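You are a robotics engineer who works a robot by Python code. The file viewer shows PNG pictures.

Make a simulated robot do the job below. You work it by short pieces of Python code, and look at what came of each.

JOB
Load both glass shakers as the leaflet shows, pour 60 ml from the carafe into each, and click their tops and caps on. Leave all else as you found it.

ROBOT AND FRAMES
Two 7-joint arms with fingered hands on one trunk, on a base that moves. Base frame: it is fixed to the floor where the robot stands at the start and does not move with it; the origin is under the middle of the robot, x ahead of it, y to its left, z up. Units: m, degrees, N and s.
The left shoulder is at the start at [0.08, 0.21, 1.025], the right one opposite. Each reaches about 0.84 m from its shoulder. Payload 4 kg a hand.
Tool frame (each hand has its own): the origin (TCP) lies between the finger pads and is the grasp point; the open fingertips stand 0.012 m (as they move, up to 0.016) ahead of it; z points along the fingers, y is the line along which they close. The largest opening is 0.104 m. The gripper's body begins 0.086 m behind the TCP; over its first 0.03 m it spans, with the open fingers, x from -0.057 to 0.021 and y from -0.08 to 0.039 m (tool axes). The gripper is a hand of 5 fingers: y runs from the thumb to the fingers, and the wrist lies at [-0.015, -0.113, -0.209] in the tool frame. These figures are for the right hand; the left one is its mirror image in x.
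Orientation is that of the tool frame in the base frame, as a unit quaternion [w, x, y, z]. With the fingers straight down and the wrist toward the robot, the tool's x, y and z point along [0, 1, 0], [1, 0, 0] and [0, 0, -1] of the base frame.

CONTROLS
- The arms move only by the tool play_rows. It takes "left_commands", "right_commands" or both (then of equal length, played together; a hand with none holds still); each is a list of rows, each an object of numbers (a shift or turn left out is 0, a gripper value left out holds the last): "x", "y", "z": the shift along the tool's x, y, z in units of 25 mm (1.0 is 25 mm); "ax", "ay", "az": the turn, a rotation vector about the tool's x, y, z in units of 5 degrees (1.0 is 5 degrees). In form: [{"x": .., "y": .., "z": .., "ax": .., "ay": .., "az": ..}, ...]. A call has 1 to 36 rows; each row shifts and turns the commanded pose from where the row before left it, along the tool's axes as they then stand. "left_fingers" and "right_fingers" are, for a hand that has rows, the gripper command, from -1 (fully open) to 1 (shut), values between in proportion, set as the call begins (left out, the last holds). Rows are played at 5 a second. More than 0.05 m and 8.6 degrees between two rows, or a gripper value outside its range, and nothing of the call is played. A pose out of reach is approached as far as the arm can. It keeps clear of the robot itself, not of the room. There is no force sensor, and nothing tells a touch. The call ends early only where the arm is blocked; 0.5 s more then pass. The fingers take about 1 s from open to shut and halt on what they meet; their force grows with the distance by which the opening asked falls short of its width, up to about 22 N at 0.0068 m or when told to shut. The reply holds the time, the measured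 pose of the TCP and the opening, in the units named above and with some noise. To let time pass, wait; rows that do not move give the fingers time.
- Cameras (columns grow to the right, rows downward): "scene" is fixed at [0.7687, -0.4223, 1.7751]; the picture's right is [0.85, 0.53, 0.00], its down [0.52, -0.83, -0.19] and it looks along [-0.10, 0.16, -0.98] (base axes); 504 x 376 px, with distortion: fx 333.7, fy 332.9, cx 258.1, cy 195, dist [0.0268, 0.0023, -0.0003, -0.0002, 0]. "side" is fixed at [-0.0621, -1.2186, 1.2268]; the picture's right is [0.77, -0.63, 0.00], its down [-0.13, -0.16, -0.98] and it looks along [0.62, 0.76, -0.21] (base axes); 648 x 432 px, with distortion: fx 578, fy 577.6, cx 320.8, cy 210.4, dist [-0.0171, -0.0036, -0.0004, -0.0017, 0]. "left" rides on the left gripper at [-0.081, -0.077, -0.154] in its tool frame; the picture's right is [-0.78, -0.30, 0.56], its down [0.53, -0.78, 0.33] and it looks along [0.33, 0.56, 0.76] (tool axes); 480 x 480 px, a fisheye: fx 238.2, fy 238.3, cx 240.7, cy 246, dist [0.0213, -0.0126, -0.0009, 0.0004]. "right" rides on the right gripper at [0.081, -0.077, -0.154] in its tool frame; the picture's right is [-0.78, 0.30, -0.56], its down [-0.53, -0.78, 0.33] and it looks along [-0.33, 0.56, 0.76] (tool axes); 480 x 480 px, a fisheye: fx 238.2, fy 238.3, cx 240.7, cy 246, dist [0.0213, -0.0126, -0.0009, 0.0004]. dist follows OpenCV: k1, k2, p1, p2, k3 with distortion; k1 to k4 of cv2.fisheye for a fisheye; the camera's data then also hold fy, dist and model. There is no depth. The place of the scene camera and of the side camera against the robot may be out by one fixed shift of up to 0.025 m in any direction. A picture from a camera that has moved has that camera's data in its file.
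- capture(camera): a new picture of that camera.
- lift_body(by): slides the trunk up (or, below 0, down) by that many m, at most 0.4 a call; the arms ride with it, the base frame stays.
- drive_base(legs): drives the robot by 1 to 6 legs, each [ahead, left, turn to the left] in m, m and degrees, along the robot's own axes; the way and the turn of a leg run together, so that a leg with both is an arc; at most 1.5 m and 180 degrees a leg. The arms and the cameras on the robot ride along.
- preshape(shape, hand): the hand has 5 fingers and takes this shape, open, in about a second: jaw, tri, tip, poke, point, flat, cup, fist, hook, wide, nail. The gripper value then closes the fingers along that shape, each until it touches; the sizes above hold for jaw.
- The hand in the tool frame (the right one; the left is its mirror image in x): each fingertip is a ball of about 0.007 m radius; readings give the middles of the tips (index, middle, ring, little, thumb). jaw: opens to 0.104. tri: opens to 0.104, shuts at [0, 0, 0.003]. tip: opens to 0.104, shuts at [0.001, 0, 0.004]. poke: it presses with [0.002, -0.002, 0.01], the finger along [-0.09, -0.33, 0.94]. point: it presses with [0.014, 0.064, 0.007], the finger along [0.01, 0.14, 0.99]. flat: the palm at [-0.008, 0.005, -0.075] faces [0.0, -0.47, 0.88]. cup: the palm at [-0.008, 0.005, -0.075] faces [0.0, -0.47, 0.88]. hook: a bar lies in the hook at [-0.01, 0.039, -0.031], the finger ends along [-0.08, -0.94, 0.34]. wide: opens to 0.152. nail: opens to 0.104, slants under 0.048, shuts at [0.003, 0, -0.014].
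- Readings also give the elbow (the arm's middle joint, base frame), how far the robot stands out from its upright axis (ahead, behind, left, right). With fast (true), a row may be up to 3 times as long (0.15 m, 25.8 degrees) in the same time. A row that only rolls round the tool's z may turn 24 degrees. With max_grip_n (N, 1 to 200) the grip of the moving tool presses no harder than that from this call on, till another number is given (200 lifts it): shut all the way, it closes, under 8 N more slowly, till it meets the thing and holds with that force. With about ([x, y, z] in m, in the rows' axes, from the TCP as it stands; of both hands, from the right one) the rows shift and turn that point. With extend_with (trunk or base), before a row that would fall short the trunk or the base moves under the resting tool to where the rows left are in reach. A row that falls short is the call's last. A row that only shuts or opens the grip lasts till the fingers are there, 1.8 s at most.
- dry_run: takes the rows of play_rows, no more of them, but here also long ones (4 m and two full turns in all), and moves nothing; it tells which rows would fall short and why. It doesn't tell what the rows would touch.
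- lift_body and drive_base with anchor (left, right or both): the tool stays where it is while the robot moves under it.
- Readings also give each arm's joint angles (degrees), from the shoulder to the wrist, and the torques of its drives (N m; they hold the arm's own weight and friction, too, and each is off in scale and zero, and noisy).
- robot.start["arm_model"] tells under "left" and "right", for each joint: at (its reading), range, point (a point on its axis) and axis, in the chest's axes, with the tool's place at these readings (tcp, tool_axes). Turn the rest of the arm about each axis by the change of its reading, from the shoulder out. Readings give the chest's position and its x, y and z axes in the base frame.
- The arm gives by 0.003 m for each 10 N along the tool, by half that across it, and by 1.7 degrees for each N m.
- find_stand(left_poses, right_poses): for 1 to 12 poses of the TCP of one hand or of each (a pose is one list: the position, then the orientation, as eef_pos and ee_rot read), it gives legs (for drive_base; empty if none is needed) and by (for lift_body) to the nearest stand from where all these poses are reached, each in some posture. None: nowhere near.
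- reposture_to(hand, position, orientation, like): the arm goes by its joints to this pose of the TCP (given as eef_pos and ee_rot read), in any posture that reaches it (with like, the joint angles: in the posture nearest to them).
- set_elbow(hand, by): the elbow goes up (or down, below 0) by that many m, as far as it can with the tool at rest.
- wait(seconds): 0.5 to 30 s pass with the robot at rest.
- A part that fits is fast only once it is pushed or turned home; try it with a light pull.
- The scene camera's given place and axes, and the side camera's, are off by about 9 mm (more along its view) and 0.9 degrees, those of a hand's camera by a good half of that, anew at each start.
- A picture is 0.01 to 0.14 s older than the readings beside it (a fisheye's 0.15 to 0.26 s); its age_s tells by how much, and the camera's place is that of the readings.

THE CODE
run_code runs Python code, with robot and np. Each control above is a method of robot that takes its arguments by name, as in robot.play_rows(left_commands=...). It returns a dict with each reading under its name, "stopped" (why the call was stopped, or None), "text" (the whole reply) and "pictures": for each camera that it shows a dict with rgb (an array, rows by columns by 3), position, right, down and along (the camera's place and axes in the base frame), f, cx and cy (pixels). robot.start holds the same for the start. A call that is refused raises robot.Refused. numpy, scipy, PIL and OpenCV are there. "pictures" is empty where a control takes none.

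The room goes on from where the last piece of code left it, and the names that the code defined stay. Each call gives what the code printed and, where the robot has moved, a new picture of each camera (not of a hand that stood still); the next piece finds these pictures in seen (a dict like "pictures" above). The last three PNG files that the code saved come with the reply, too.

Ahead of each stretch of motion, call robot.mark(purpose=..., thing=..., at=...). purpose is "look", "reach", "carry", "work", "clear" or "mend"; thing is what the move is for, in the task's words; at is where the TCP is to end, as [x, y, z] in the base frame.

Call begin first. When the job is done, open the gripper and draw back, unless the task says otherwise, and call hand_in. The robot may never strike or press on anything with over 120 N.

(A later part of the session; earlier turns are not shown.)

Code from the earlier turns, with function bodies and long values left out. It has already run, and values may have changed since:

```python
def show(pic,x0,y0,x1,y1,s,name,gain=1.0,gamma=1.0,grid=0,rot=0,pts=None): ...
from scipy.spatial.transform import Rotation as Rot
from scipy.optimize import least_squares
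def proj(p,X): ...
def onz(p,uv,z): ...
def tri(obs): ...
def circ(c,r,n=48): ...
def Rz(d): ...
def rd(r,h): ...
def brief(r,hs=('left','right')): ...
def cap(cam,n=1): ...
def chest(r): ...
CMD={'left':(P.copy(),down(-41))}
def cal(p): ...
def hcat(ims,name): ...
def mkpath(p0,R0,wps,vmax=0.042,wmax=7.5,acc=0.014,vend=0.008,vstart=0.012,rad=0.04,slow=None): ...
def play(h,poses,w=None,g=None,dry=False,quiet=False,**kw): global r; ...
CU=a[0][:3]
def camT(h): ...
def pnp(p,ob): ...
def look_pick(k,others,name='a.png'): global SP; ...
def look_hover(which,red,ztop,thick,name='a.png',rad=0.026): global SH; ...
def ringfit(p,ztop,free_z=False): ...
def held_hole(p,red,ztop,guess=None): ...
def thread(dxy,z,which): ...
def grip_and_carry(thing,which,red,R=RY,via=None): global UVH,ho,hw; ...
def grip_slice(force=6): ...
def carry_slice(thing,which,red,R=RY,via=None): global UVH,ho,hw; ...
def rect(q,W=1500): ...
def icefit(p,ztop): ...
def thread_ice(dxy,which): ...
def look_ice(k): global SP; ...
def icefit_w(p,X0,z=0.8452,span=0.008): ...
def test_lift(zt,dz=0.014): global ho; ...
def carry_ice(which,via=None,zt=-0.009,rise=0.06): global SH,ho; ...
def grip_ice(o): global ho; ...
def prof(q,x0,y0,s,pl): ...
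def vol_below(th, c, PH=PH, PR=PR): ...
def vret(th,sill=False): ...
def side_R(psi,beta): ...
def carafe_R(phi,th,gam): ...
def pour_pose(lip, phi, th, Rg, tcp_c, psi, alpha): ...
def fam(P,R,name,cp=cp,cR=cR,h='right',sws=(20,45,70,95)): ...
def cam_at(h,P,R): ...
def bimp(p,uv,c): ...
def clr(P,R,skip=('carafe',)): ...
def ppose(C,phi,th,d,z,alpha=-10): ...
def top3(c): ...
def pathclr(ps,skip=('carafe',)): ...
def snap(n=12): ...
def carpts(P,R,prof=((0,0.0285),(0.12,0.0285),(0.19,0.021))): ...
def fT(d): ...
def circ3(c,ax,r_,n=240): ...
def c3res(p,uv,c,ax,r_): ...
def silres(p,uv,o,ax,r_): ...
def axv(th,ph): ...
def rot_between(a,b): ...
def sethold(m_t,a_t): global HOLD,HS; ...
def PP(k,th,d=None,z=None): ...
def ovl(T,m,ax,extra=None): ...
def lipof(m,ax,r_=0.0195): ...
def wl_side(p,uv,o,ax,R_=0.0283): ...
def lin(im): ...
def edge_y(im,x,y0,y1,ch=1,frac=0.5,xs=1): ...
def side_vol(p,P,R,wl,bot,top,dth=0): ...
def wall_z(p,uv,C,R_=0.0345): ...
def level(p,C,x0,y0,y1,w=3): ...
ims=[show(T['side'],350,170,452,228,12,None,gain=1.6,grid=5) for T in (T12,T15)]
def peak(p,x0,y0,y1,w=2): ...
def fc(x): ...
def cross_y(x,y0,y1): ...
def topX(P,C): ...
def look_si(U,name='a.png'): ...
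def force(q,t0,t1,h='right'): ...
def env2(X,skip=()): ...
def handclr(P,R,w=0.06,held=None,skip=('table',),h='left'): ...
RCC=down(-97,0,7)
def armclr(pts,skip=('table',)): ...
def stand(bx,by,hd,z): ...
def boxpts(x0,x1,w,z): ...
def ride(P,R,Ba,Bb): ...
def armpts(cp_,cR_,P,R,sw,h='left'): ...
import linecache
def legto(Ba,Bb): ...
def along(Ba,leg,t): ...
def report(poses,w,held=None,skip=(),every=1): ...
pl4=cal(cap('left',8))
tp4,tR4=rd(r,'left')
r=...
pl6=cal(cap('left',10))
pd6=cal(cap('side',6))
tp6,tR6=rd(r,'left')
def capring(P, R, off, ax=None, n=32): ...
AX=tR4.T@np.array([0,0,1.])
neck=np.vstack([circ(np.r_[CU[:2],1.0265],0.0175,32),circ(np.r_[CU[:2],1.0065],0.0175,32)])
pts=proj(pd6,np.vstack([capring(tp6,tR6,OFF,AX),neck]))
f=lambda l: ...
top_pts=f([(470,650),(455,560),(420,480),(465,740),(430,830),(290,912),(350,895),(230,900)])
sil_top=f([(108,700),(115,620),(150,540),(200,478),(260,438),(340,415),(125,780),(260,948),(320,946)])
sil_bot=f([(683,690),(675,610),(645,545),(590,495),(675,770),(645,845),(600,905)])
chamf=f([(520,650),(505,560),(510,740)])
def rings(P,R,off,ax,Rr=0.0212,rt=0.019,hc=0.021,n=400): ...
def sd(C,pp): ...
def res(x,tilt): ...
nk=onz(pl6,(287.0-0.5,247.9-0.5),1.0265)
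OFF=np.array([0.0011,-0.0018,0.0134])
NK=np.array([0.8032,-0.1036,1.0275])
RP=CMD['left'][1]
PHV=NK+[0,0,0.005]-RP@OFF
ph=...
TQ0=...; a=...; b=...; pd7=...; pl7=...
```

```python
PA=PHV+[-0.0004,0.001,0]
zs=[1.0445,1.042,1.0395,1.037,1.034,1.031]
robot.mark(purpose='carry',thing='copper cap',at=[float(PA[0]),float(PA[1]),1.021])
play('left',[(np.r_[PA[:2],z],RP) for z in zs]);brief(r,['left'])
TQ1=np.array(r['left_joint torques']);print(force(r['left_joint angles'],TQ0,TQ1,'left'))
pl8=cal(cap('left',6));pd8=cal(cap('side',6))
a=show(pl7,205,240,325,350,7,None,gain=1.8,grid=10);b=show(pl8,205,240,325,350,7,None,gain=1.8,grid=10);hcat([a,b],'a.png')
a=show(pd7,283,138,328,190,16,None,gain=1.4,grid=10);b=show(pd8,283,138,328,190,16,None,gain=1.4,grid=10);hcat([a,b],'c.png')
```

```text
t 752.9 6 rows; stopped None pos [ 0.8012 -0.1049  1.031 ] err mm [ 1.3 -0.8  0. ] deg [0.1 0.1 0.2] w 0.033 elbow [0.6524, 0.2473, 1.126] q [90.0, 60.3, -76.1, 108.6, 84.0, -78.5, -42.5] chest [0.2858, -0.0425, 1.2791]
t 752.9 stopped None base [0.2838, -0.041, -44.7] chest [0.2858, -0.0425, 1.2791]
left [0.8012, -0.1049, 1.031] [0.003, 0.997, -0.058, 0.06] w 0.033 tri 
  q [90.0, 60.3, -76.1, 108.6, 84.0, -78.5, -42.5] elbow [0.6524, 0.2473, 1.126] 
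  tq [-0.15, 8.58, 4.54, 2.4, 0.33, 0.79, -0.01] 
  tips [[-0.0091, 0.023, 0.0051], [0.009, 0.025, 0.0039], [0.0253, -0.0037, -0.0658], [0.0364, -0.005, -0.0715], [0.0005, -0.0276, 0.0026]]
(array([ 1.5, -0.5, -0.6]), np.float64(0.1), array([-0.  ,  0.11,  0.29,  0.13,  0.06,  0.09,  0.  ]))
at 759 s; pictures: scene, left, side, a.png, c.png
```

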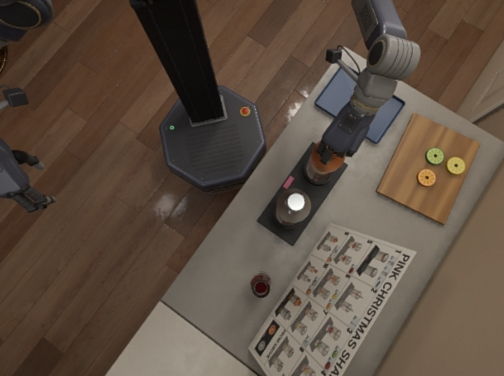

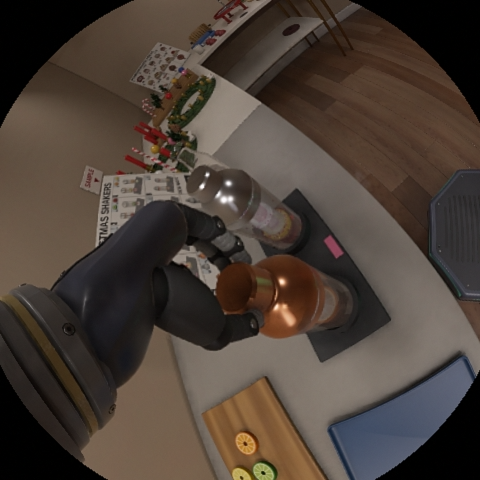

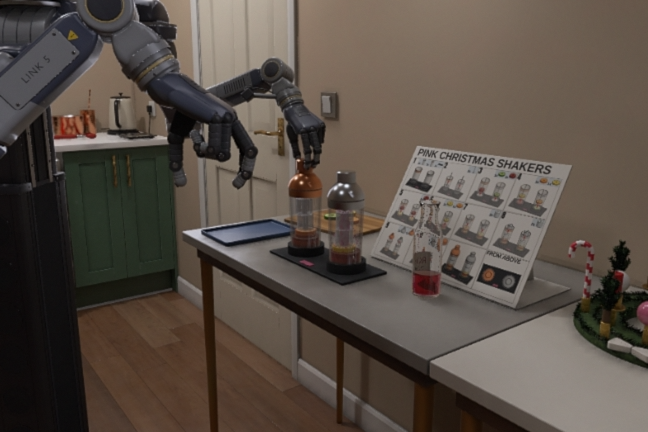

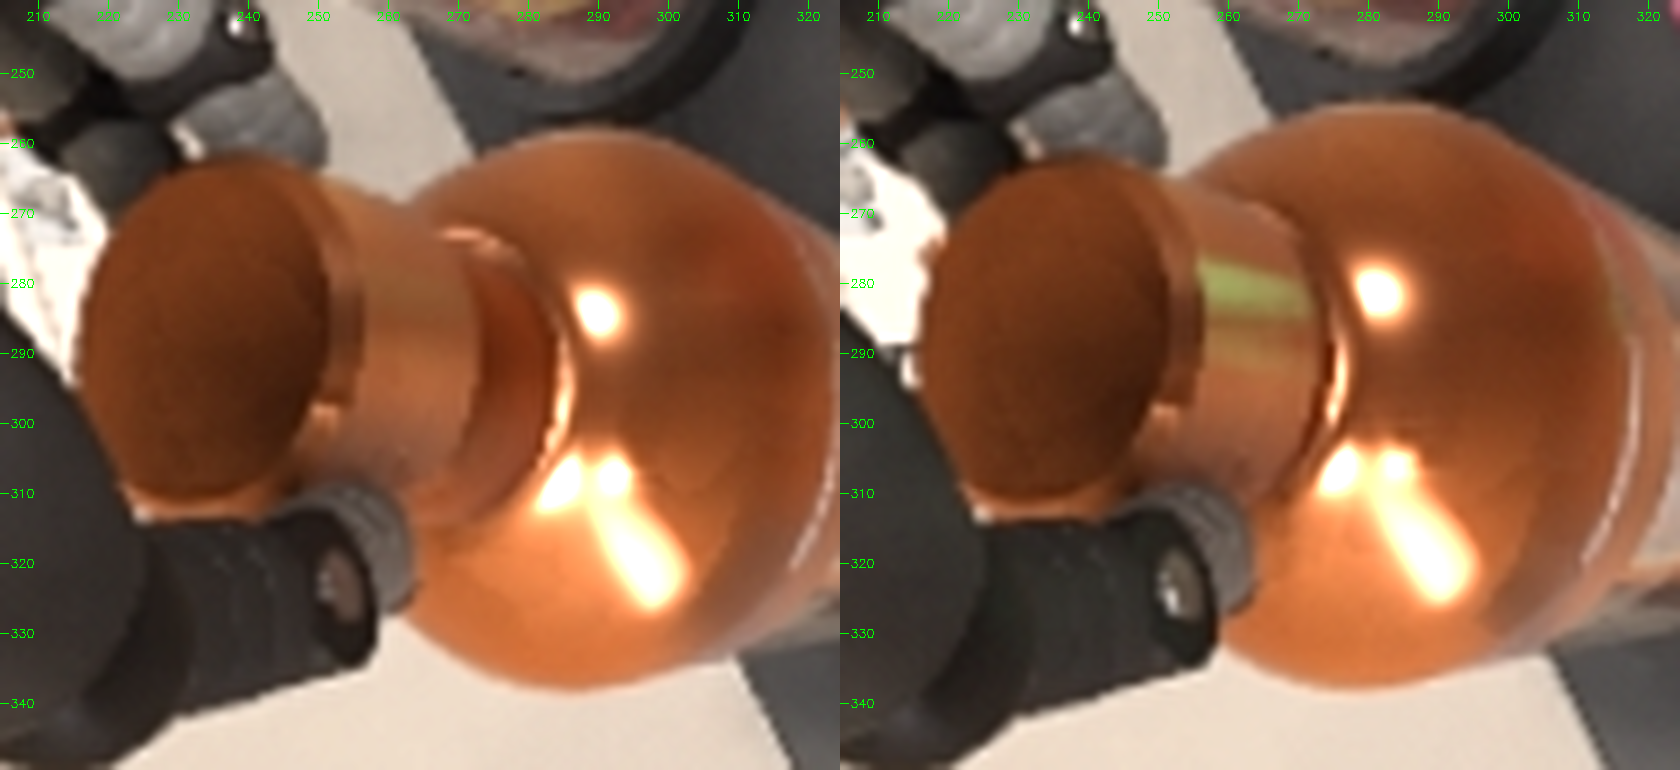

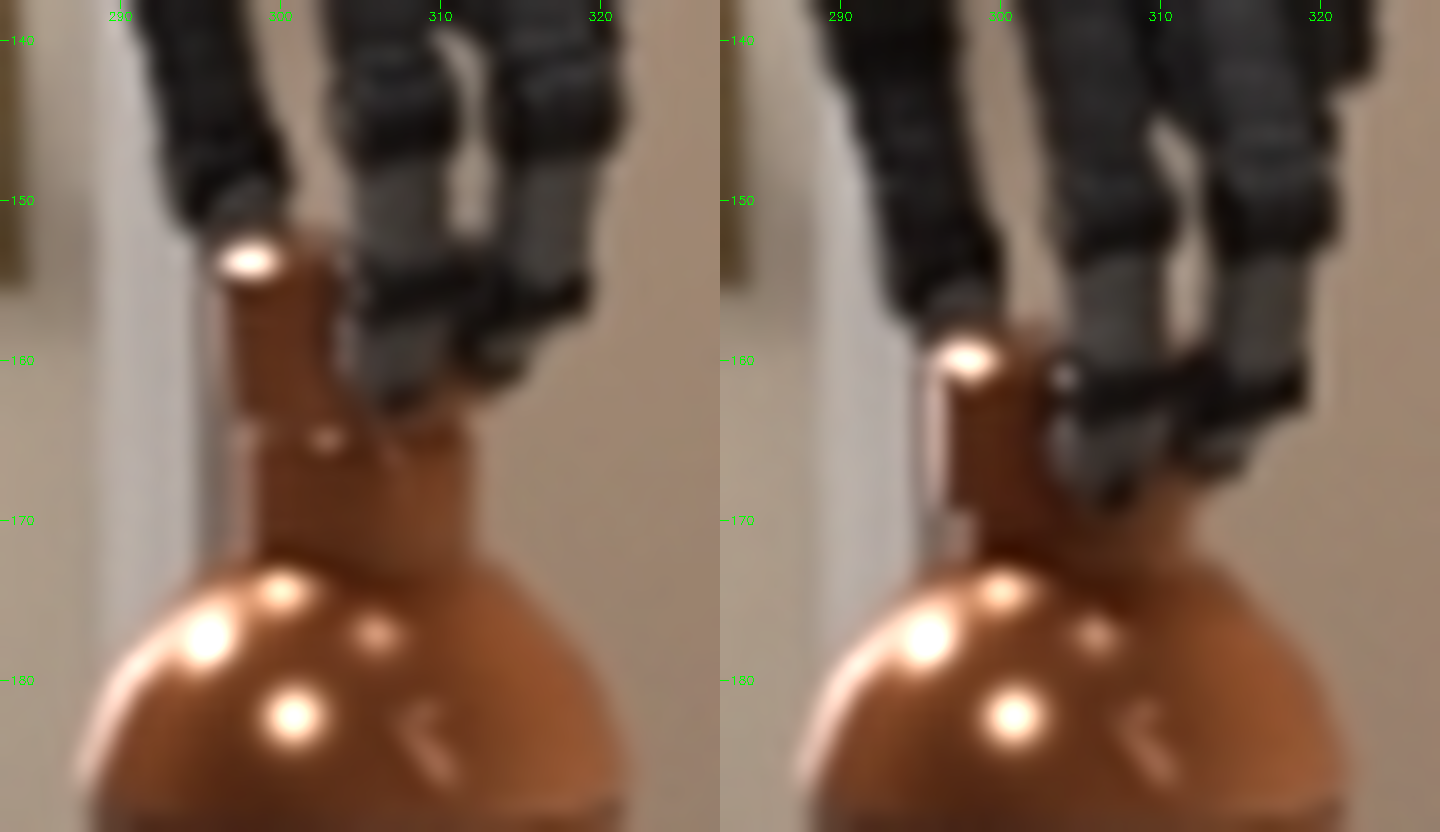

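```python
ks=sorted([k for k in linecache.cache if str(k).startswith('code')],key=lambda k:int(k[4:]))
robot.mark(purpose='work',thing='press the copper cap home',at=[float(PA[0]),float(PA[1]),1.008])
play('left',[(np.r_[PA[:2],z],RP) for z in (1.030,1.028,1.0255,1.0225,1.019,1.015,1.011,1.008)],w=0.0245,max_grip_n=22);brief(r,['left'])
TQ2=np.array(r['left_joint torques']);print(force(r['left_joint angles'],TQ1,TQ2,'left'))
pl9=cal(cap('left',4));pd9=cal(cap('side',6))
a=show(pl8,205,240,325,350,7,None,gain=1.8,grid=10);b=show(pl9,205,240,325,350,7,None,gain=1.8,grid=10);hcat([a,b],'a.png')
a=show(pd8,283,138,328,190,16,None,gain=1.4,grid=10);b=show(pd9,283,138,328,190,16,None,gain=1.4,grid=10);hcat([a,b],'c.png')
```

```text
t 762.2 8 rows; stopped None pos [ 0.7996 -0.1052  1.0201] err mm [-0.3 -1.1 12.1] deg [-0.6 -0.5  0.3] w 0.033 elbow [0.6488, 0.2501, 1.1179] q [91.0, 58.1, -77.8, 108.2, 82.0, -77.2, -44.2] chest [0.2826, -0.0416, 1.2807]
t 762.2 stopped None base [0.2838, -0.041, -44.7] chest [0.2826, -0.0416, 1.2807]
left [0.7996, -0.1052, 1.0201] [0.008, 0.996, -0.057, 0.066] w 0.033 tri 
  q [91.0, 58.1, -77.8, 108.2, 82.0, -77.2, -44.2] elbow [0.6488, 0.2501, 1.1179] 
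  tq [-0.79, 4.92, -3.25, -0.7, -1.02, -1.46, -0.12] 
  tips [[-0.0075, 0.0225, 0.0041], [0.0094, 0.0232, 0.0031], [0.0253, -0.0037, -0.0658], [0.0364, -0.005, -0.0715], [0.0005, -0.0251, 0.002]]
(array([ 1.6,  2.1, 26.2]), np.float64(26.5), array([-0.  ,  0.1 ,  0.28,  0.15,  0.07,  0.09,  0.  ]))
at 768 s; pictures: scene, left, side, a.png, c.png
```

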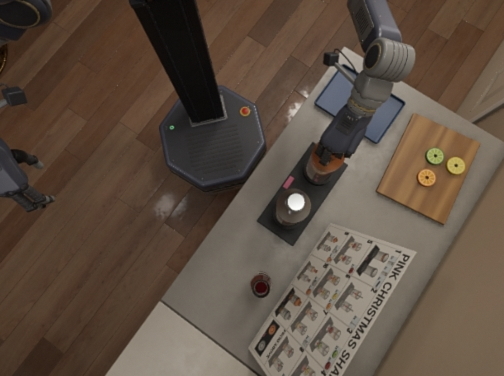

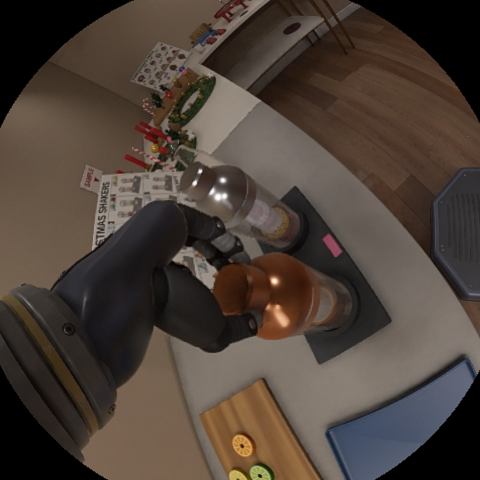

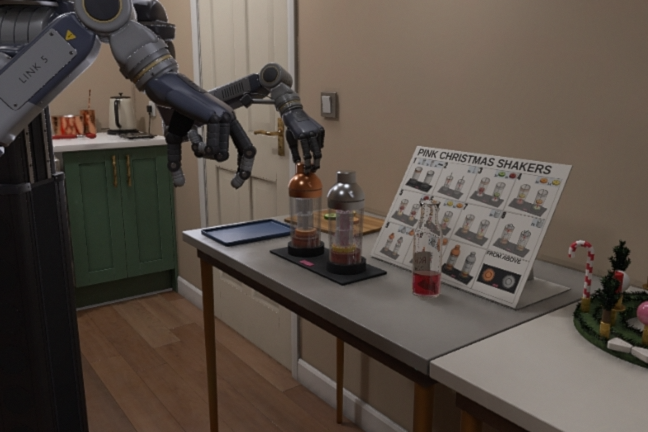

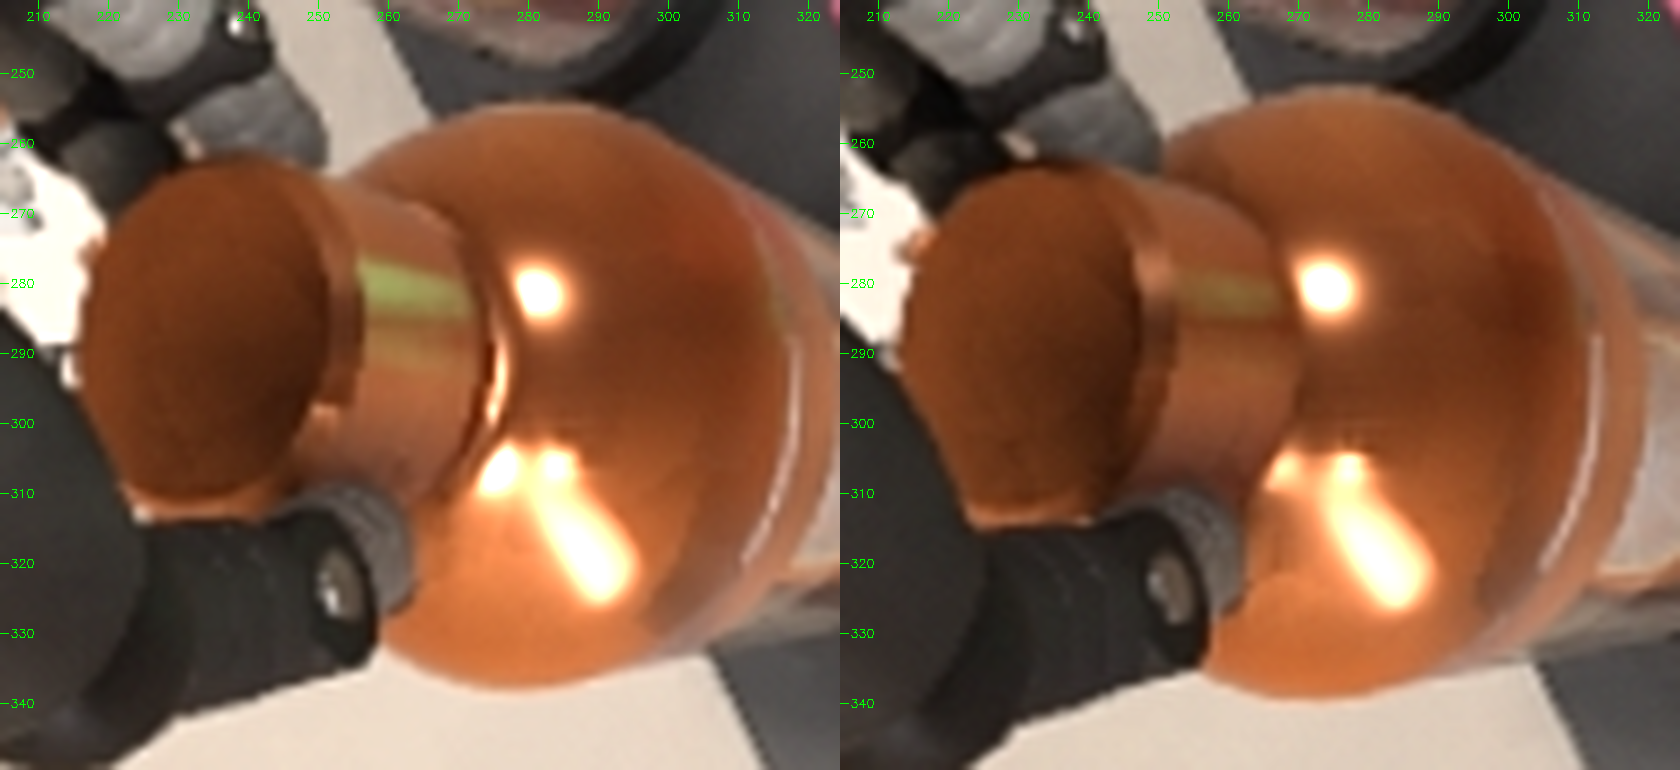

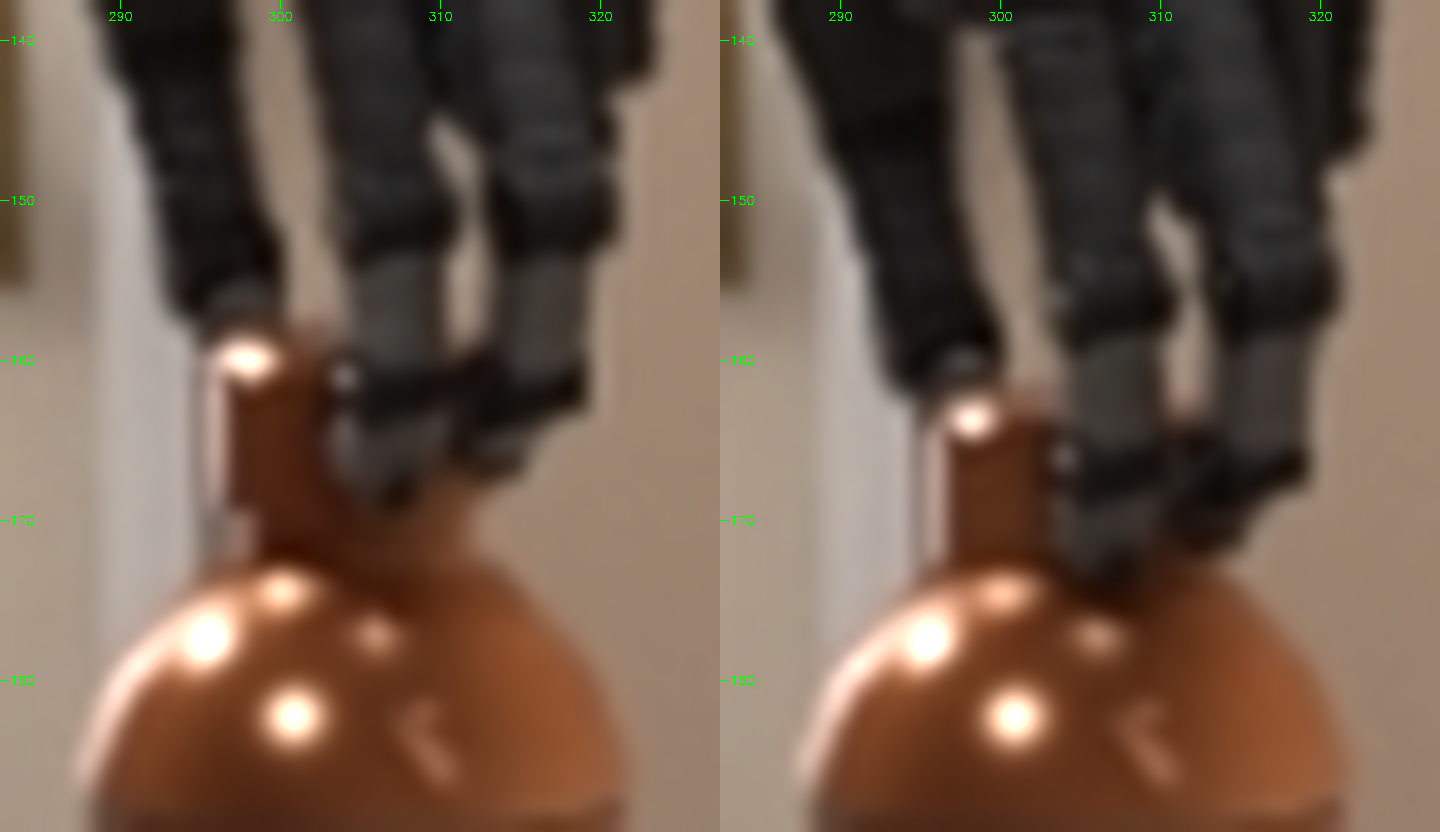

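```python
robot.mark(purpose='work',thing='light pull on the copper cap',at=[float(PA[0]),float(PA[1]),1.025])
play('left',[(np.r_[PA[:2],z],RP) for z in (1.014,1.019,1.0225,1.025)]);brief(r,['left'])
TQ3=np.array(r['left_joint torques']);print(force(r['left_joint angles'],TQ1,TQ3,'left'))
pl10=cal(cap('left',4));pd10=cal(cap('side',8))
a=show(pl9,205,240,325,350,7,None,gain=1.8,grid=10);b=show(pl10,205,240,325,350,7,None,gain=1.8,grid=10);hcat([a,b],'a.png')
a=show(pd9,283,145,328,197,16,None,gain=1.4,grid=10);b=show(pd10,283,145,328,197,16,None,gain=1.4,grid=10);hcat([a,b],'c.png')
```

```text
t 770.0 4 rows; stopped None pos [ 0.8003 -0.1047  1.0268] err mm [ 0.4 -0.6  1.8] deg [-0.1 -0.1  0.1] w 0.0318 elbow [0.6538, 0.2466, 1.1216] q [90.2, 59.1, -76.4, 108.4, 83.0, -78.5, -43.2] chest [0.2861, -0.043, 1.2804]
t 770.0 stopped None base [0.2838, -0.041, -44.7] chest [0.2861, -0.043, 1.2804]
left [0.8003, -0.1047, 1.0268] [0.004, 0.996, -0.059, 0.062] w 0.0318 tri 
  q [90.2, 59.1, -76.4, 108.4, 83.0, -78.5, -43.2] elbow [0.6538, 0.2466, 1.1216] 
  tq [-0.55, 8.77, 4.11, 2.03, 0.32, 0.77, -0.06] 
  tips [[-0.0084, 0.0226, 0.0041], [0.0102, 0.023, 0.0035], [0.0253, -0.0037, -0.0658], [0.0364, -0.005, -0.0715], [0.0005, -0.0251, 0.002]]
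(array([-0.5,  0.7,  1.6]), np.float64(1.3), array([-0.  ,  0.11,  0.28,  0.14,  0.06,  0.09,  0.  ]))
at 776 s; pictures: scene, left, side, a.png, c.png
```

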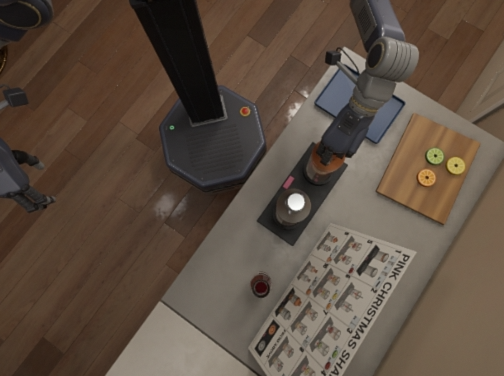

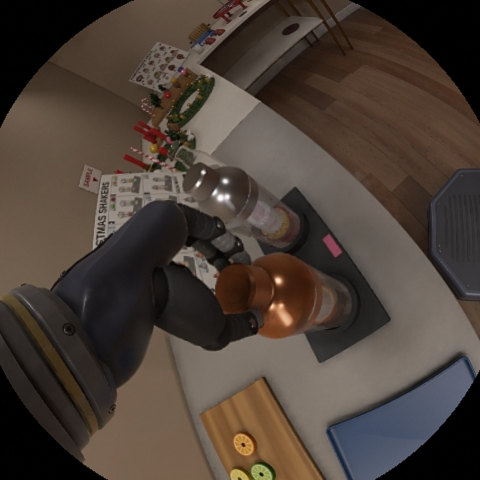

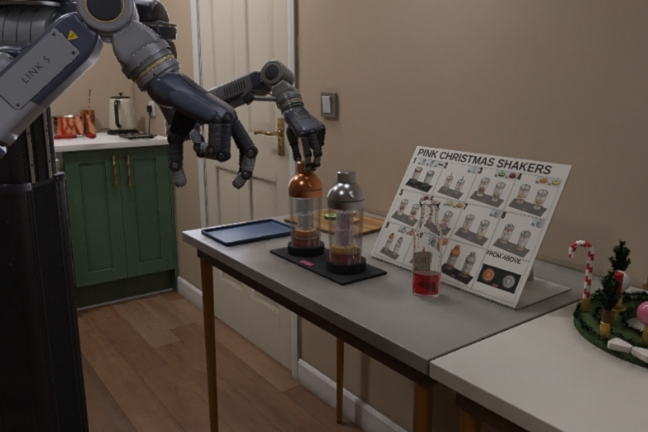

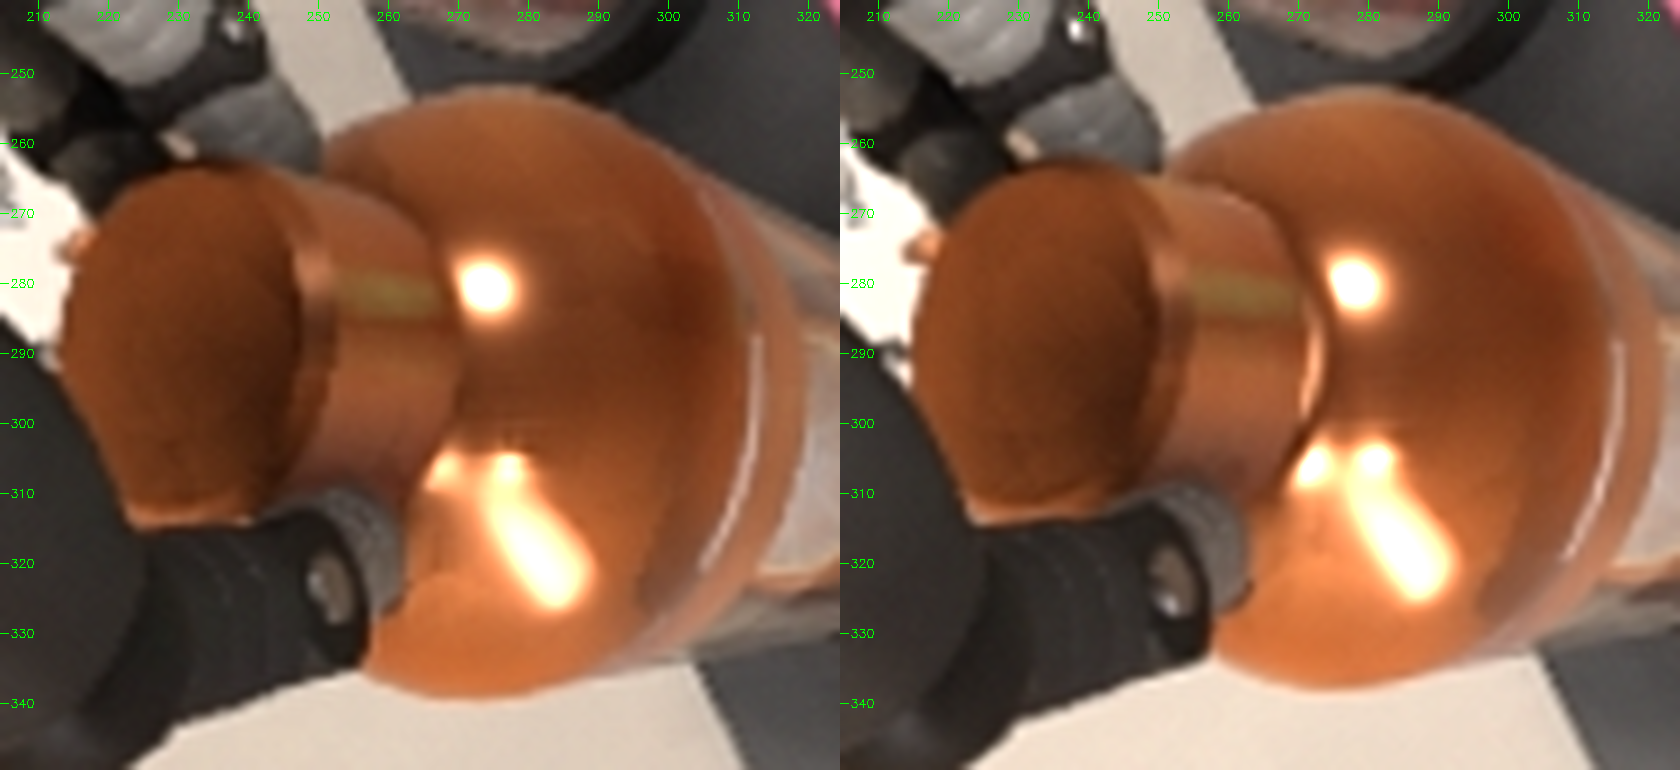

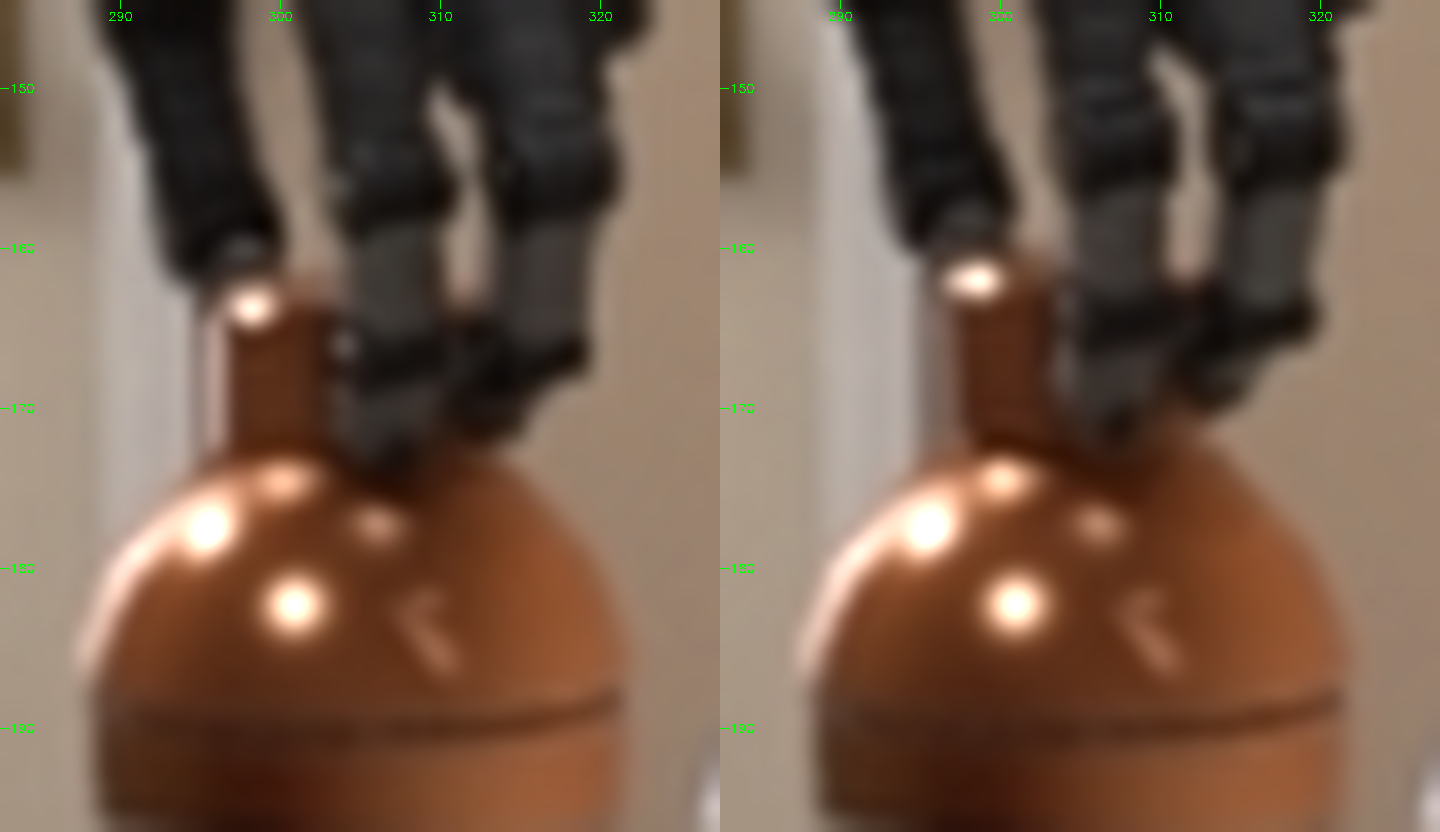

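```python
pl10=cal(cap('left',10))
import matplotlib
ims=[show(p,208,255,282,322,7,None,gain=g,grid=10) for p,g in((pl4,2.2),(pl7,1.9),(pl8,1.9))]
hcat(ims,'a.png')
ims=[show(p,208,255,282,322,7,None,gain=g,grid=10) for p,g in((pl9,1.9),(pl10,1.9))]
hcat(ims,'b.png')
np.set_printoptions(linewidth=250)
for n,p in(('table',pl4),('hover',pl7),('half',pl8),('press',pl9),('pull',pl10)):
    pr=p['f32'][287:291].mean(0)
    print(n,'R',np.round(pr[208:220,0]).astype(int),np.round(pr[244:279,0]).astype(int))
    print(n,'B',np.round(pr[208:220,2]).astype(int),np.round(pr[244:279,2]).astype(int))
```

```text
Traceback (most recent call last):
  File "code206", line 3, in <module>
    import matplotlib
ModuleNotFoundError: No module named 'matplotlib'
at 784 s; pictures: none, as the robot has not moved
```

```python
ims=[show(p,208,255,282,322,7,None,gain=g,grid=10) for p,g in((pl4,2.2),(pl7,1.9),(pl8,1.9))]
hcat(ims,'a.png')
ims=[show(p,208,255,282,322,7,None,gain=g,grid=10) for p,g in((pl9,1.9),(pl10,1.9))]
hcat(ims,'b.png')
np.set_printoptions(linewidth=250)
for n,p in(('table',pl4),('hover',pl7),('half',pl8),('press',pl9),('pull',pl10)):
    pr=p['f32'][287:291].mean(0)
    print(n,'R',np.round(pr[208:220,0]).astype(int),np.round(pr[244:279,0]).astype(int))
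    print(n,'B',np.round(pr[208:220,2]).astype(int),np.round(pr[244:279,2]).astype(int))
```

```text
table R [35 38 41 42 44 44 46 50 54 58 61 62] [ 46  46  46  46  46  46  50  65  98 108 110 109 101  78  68  67  66  65  64  62  61  60  58  57  56  54  53  50  46  53  63  64  65  65  65]
table B [27 29 30 31 31 30 29 25 20 15 14 14] [10  9  9  9 10  9  8 15 37 40 39 40 38 23 19 20 21 20 19 19 19 18 17 17 17 16 16 16 16 31 48 52 54 54 54]
hover R [ 32  60 114 139 143 142 158 119  81  64  68  70] [44 43 42 42 41 40 39 40 52 55 56 57 60 79 86 85 85 85 86 87 86 85 85 84 84 84 83 83 79 68 57 58 60 62 65]
hover B [ 24  48 100 122 124 122 135  90  42  16  15  16] [ 9  9  8  8  8  8  7  6 15 16 15 14 13 26 28 26 26 26 27 27 27 27 27 27 26 26 25 26 24 16  7  8  8  9  9]
half R [ 33  59 105 118 113 106 118  99  76  66  69  70] [ 44  44  42  42  42  41  41  42  51  53  53  53  58  84  91  90  90  89  89  89  89  87  88  87  86  85  84  84  81  71  62  82 127 106  82]
half B [ 24  47  91 104  98  90  97  69  36  17  16  16] [ 9  9  8  8  8  8  8  8 15 15 14 13 14 34 36 35 35 35 35 35 34 32 32 31 30 28 26 27 26 18  9 24 63 43 23]
press R [ 57  86  92 105 101  82  68  70  72  72  71  69] [41 40 38 35 44 49 49 49 52 66 74 74 73 74 73 73 72 72 71 71 71 70 70 69 67 66 65 69 73 77 80 80 79 77 75]
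press B [47 75 78 86 74 42 19 16 17 17 17 16] [ 8  8  7  4 11 14 13 11 11 19 23 21 20 21 21 21 20 20 19 19 19 19 18 17 16 16 16 19 22 24 25 25 24 24 22]
pull R [ 52  81  89  96  95  95 113  81  71  75  76  75] [ 43  43  42  41  40  40  44  53  54  54  58  67  83  84  83  83  83  82  81  81  81  80  80  78  76  76  76  88 113 105  78  68  74  79  82]
pull B [42 69 76 82 80 76 83 38 18 18 19 18] [ 9  9  9  8  8  7 10 16 15 14 14 19 30 29 28 28 27 27 26 26 25 25 24 22 20 19 18 26 49 44 22 16 21 23 25]
at 784 s; pictures: a.png, b.png
```

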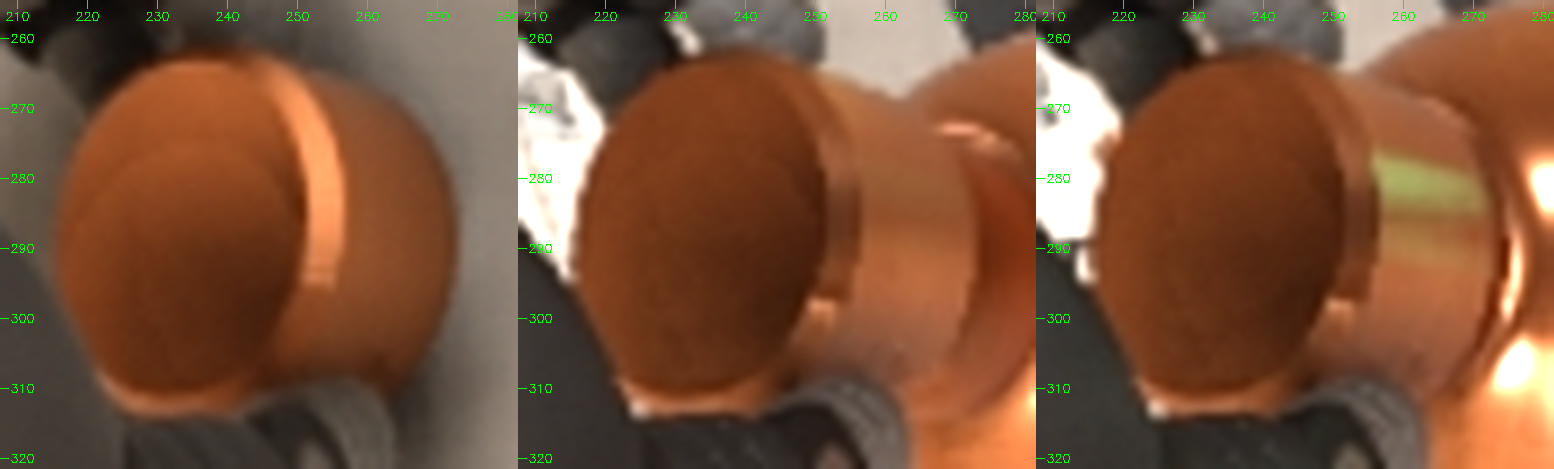

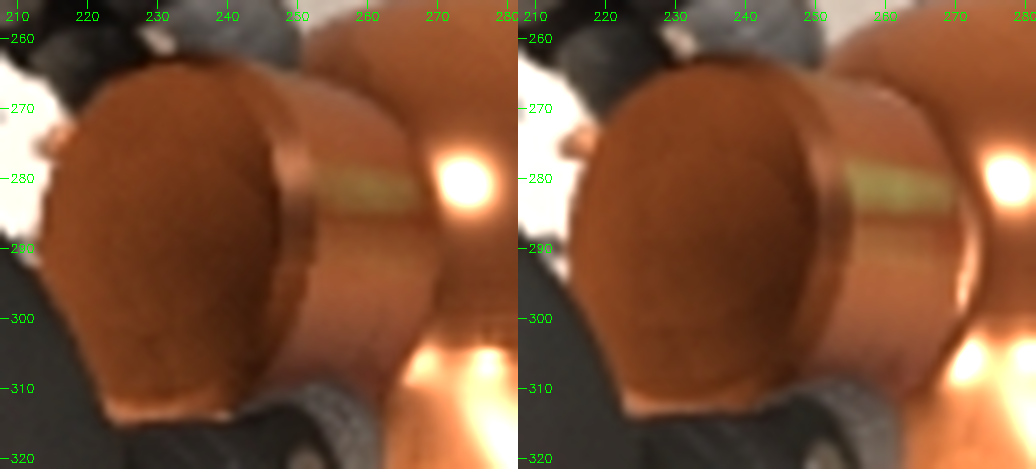

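```python
PB=PA+[-0.0006,0,0]
robot.mark(purpose='work',thing='lift the copper cap clear and press it home again',at=[float(PB[0]),float(PB[1]),1.007])
play('left',[(np.r_[PB[:2],z],RP) for z in (1.031,1.039,1.045,1.047)]);brief(r,['left'])
TQ4=np.array(r['left_joint torques'])
pl11=cal(cap('left',8));pd11=cal(cap('side',8))
a=show(pl7,205,240,325,350,7,None,gain=1.8,grid=10);b=show(pl11,205,240,325,350,7,None,gain=1.8,grid=10);hcat([a,b],'a.png')
a=show(pd7,283,138,328,190,16,None,gain=1.4,grid=10);b=show(pd11,283,138,328,190,16,None,gain=1.4,grid=10);hcat([a,b],'c.png')
for n,p in(('hover',pl7),('hover2',pl11)):
    pr=p['f32'][287:291].mean(0)
    print(n,'R',np.round(pr[208:220,0]).astype(int),np.round(pr[244:290,0]).astype(int))
    print(n,'B',np.round(pr[208:220,2]).astype(int),np.round(pr[244:290,2]).astype(int))
```

```text
t 785.8 4 rows; stopped None pos [ 0.8001 -0.103   1.0469] err mm [ 0.8  1.1 -0.1] deg [-0.  -0.   0.1] w 0.0317 elbow [0.6622, 0.2513, 1.1353] q [89.2, 62.1, -74.0, 109.2, 85.8, -79.8, -40.9] chest [0.287, -0.042, 1.2815]
t 785.8 stopped None base [0.2838, -0.041, -44.7] chest [0.287, -0.042, 1.2815]
left [0.8001, -0.103, 1.0469] [0.004, 0.996, -0.059, 0.061] w 0.0317 tri 
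  q [89.2, 62.1, -74.0, 109.2, 85.8, -79.8, -40.9] elbow [0.6622, 0.2513, 1.1353] 
  tq [-1.21, 9.13, 4.46, 1.81, 0.39, 0.75, -0.02] 
  tips [[-0.0095, 0.0229, 0.0032], [0.0087, 0.0241, 0.0035], [0.0253, -0.0037, -0.0658], [0.0364, -0.005, -0.0715], [0.0002, -0.026, 0.0036]]
hover R [ 32  60 114 139 143 142 158 119  81  64  68  70] [ 44  43  42  42  41  40  39  40  52  55  56  57  60  79  86  85  85  85  86  87  86  85  85  84  84  84  83  83  79  68  57  58  60  62  65  66  67  67  63  60  76 109  91  86 105 132]
hover B [ 24  48 100 122 124 122 135  90  42  16  15  16] [ 9  9  8  8  8  8  7  6 15 16 15 14 13 26 28 26 26 26 27 27 27 27 27 27 26 26 25 26 24 16  7  8  8  9  9  9 10 11  9  5 19 48 29 23 37 59]
hover2 R [ 50  82 122 143 146 137 125  78  64  68  70  69] [ 42  41  41  40  39  39  44  56  56  56  58  65  77  79  79  78  79  78  78  78  78  78  78  79  79  79  79  77  61  53  54  55  59  62  63  64  64  61  57  80 103  94  84  96 118 134]
hover2 B [ 39  69 107 126 127 114  95  38  15  15  16  16] [ 8  8  8  8  7  6  9 17 15 14 14 17 26 24 23 23 23 23 23 23 23 24 24 24 24 24 25 25 12  6  7  7  8  8  9  9  9  7  3 23 44 33 22 31 48 59]
at 794 s; pictures: scene, left, side, a.png, c.png
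```

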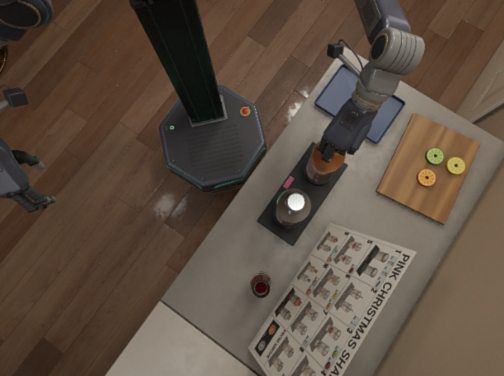

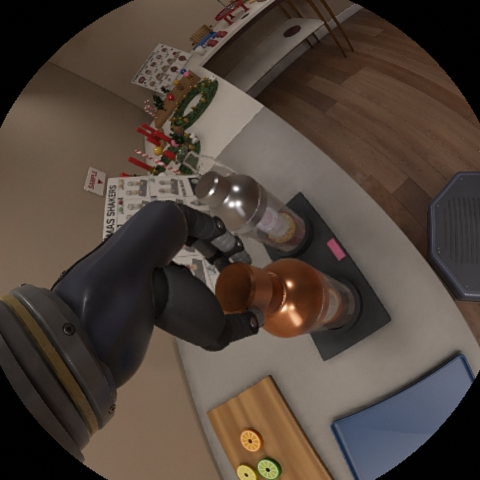

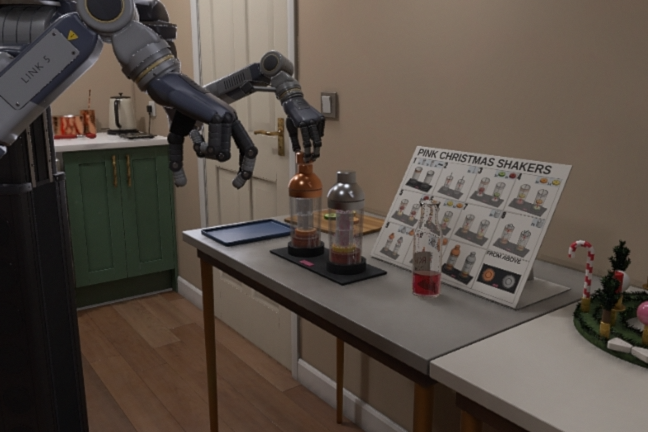

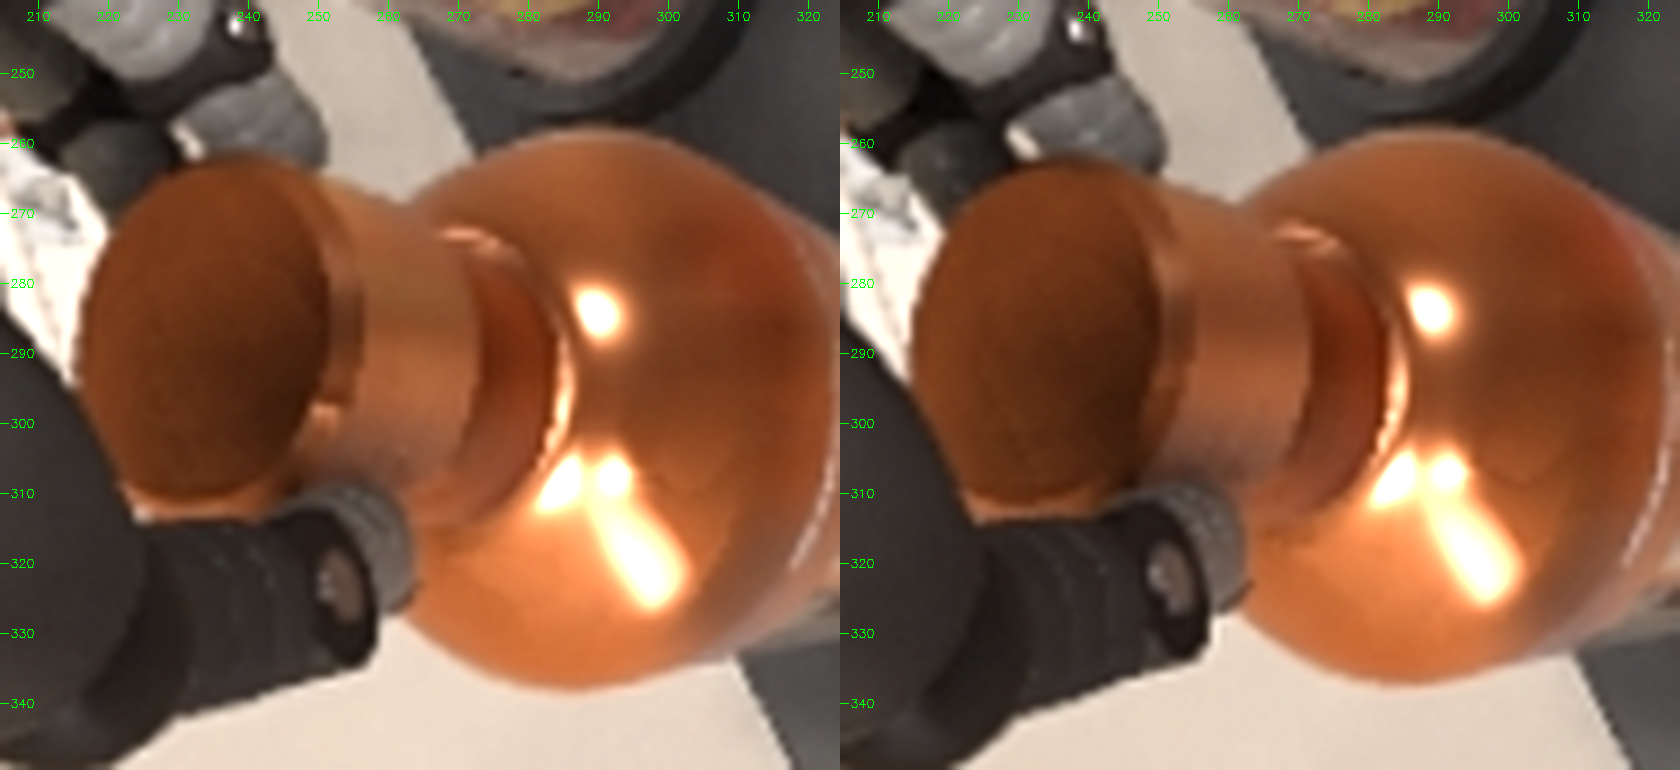

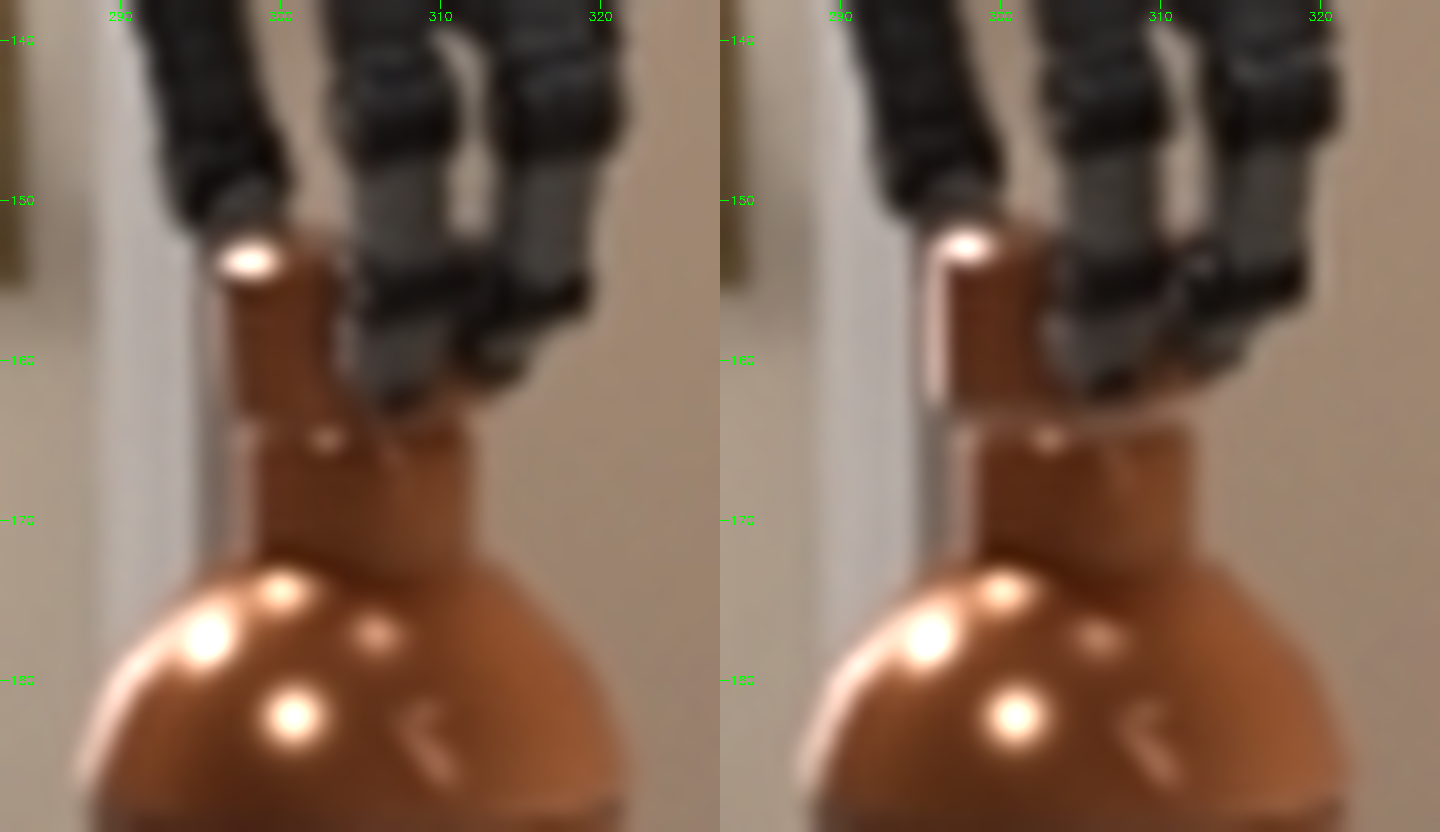

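```python
robot.mark(purpose='work',thing='press the copper cap home',at=[float(PB[0]),float(PB[1]),1.006])
play('left',[(np.r_[PB[:2],z],RP) for z in (1.044,1.039,1.033,1.027,1.021,1.0155,1.010,1.0062)]);print(r['left_fingertips'])
TQ5=np.array(r['left_joint torques']);print('press',force(r['left_joint angles'],TQ1,TQ5,'left')[:2])
pl12=cal(cap('left',1));pd12=cal(cap('side',1))
robot.mark(purpose='work',thing='light pull on the copper cap',at=[float(PB[0]),float(PB[1]),1.024])
play('left',[(np.r_[PB[:2],z],RP) for z in (1.013,1.018,1.0215,1.0238)]);print(r['left_fingertips'])
TQ6=np.array(r['left_joint torques']);print('pull',force(r['left_joint angles'],TQ1,TQ6,'left')[:2],force(r['left_joint angles'],TQ3,TQ6,'left')[:2])
pl13=cal(cap('left',4));pd13=cal(cap('side',6))
a=show(pl12,205,240,325,350,7,None,gain=1.8,grid=10);b=show(pl13,205,240,325,350,7,None,gain=1.8,grid=10);hcat([a,b],'a.png')
hcat([show(p,283,145,328,197,12,None,gain=1.4,grid=10) for p in (pd9,pd12,pd13)],'c.png')
```

```text
t 796.7 8 rows; stopped None pos [ 0.7991 -0.1036  1.0194] err mm [-0.2  0.5 13.2] deg [-0.4 -0.7  0.4] w 0.0334 elbow [0.6491, 0.2483, 1.1167] q [91.0, 57.6, -77.8, 108.3, 81.5, -77.3, -44.2] chest [0.2814, -0.0418, 1.2805]
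[[-0.0079, 0.0217, 0.0035], [0.0092, 0.0229, 0.0032], [0.0253, -0.0037, -0.0658], [0.0364, -0.005, -0.0715], [0.0008, -0.0269, 0.003]]
press (array([ 1.8,  0.2, 27.7]), np.float64(28.4))
t 799.4 4 rows; stopped None pos [ 0.8003 -0.1045  1.0255] err mm [ 1.  -0.4  1.7] deg [-0.1 -0.   0.2] w 0.0318 elbow [0.6546, 0.2467, 1.1229] q [90.2, 58.6, -76.5, 108.5, 82.6, -78.6, -43.3] chest [0.2857, -0.0421, 1.2793]
[[-0.0079, 0.0217, 0.0035], [0.0088, 0.0229, 0.0022], [0.0253, -0.0037, -0.0658], [0.0364, -0.005, -0.0715], [0.0002, -0.026, 0.0031]]
pull (array([-0.5,  0.9,  2. ]), np.float64(1.6)) (array([0. , 0.2, 0.4]), np.float64(0.3))
at 805 s; pictures: scene, left, side, a.png, c.png
```

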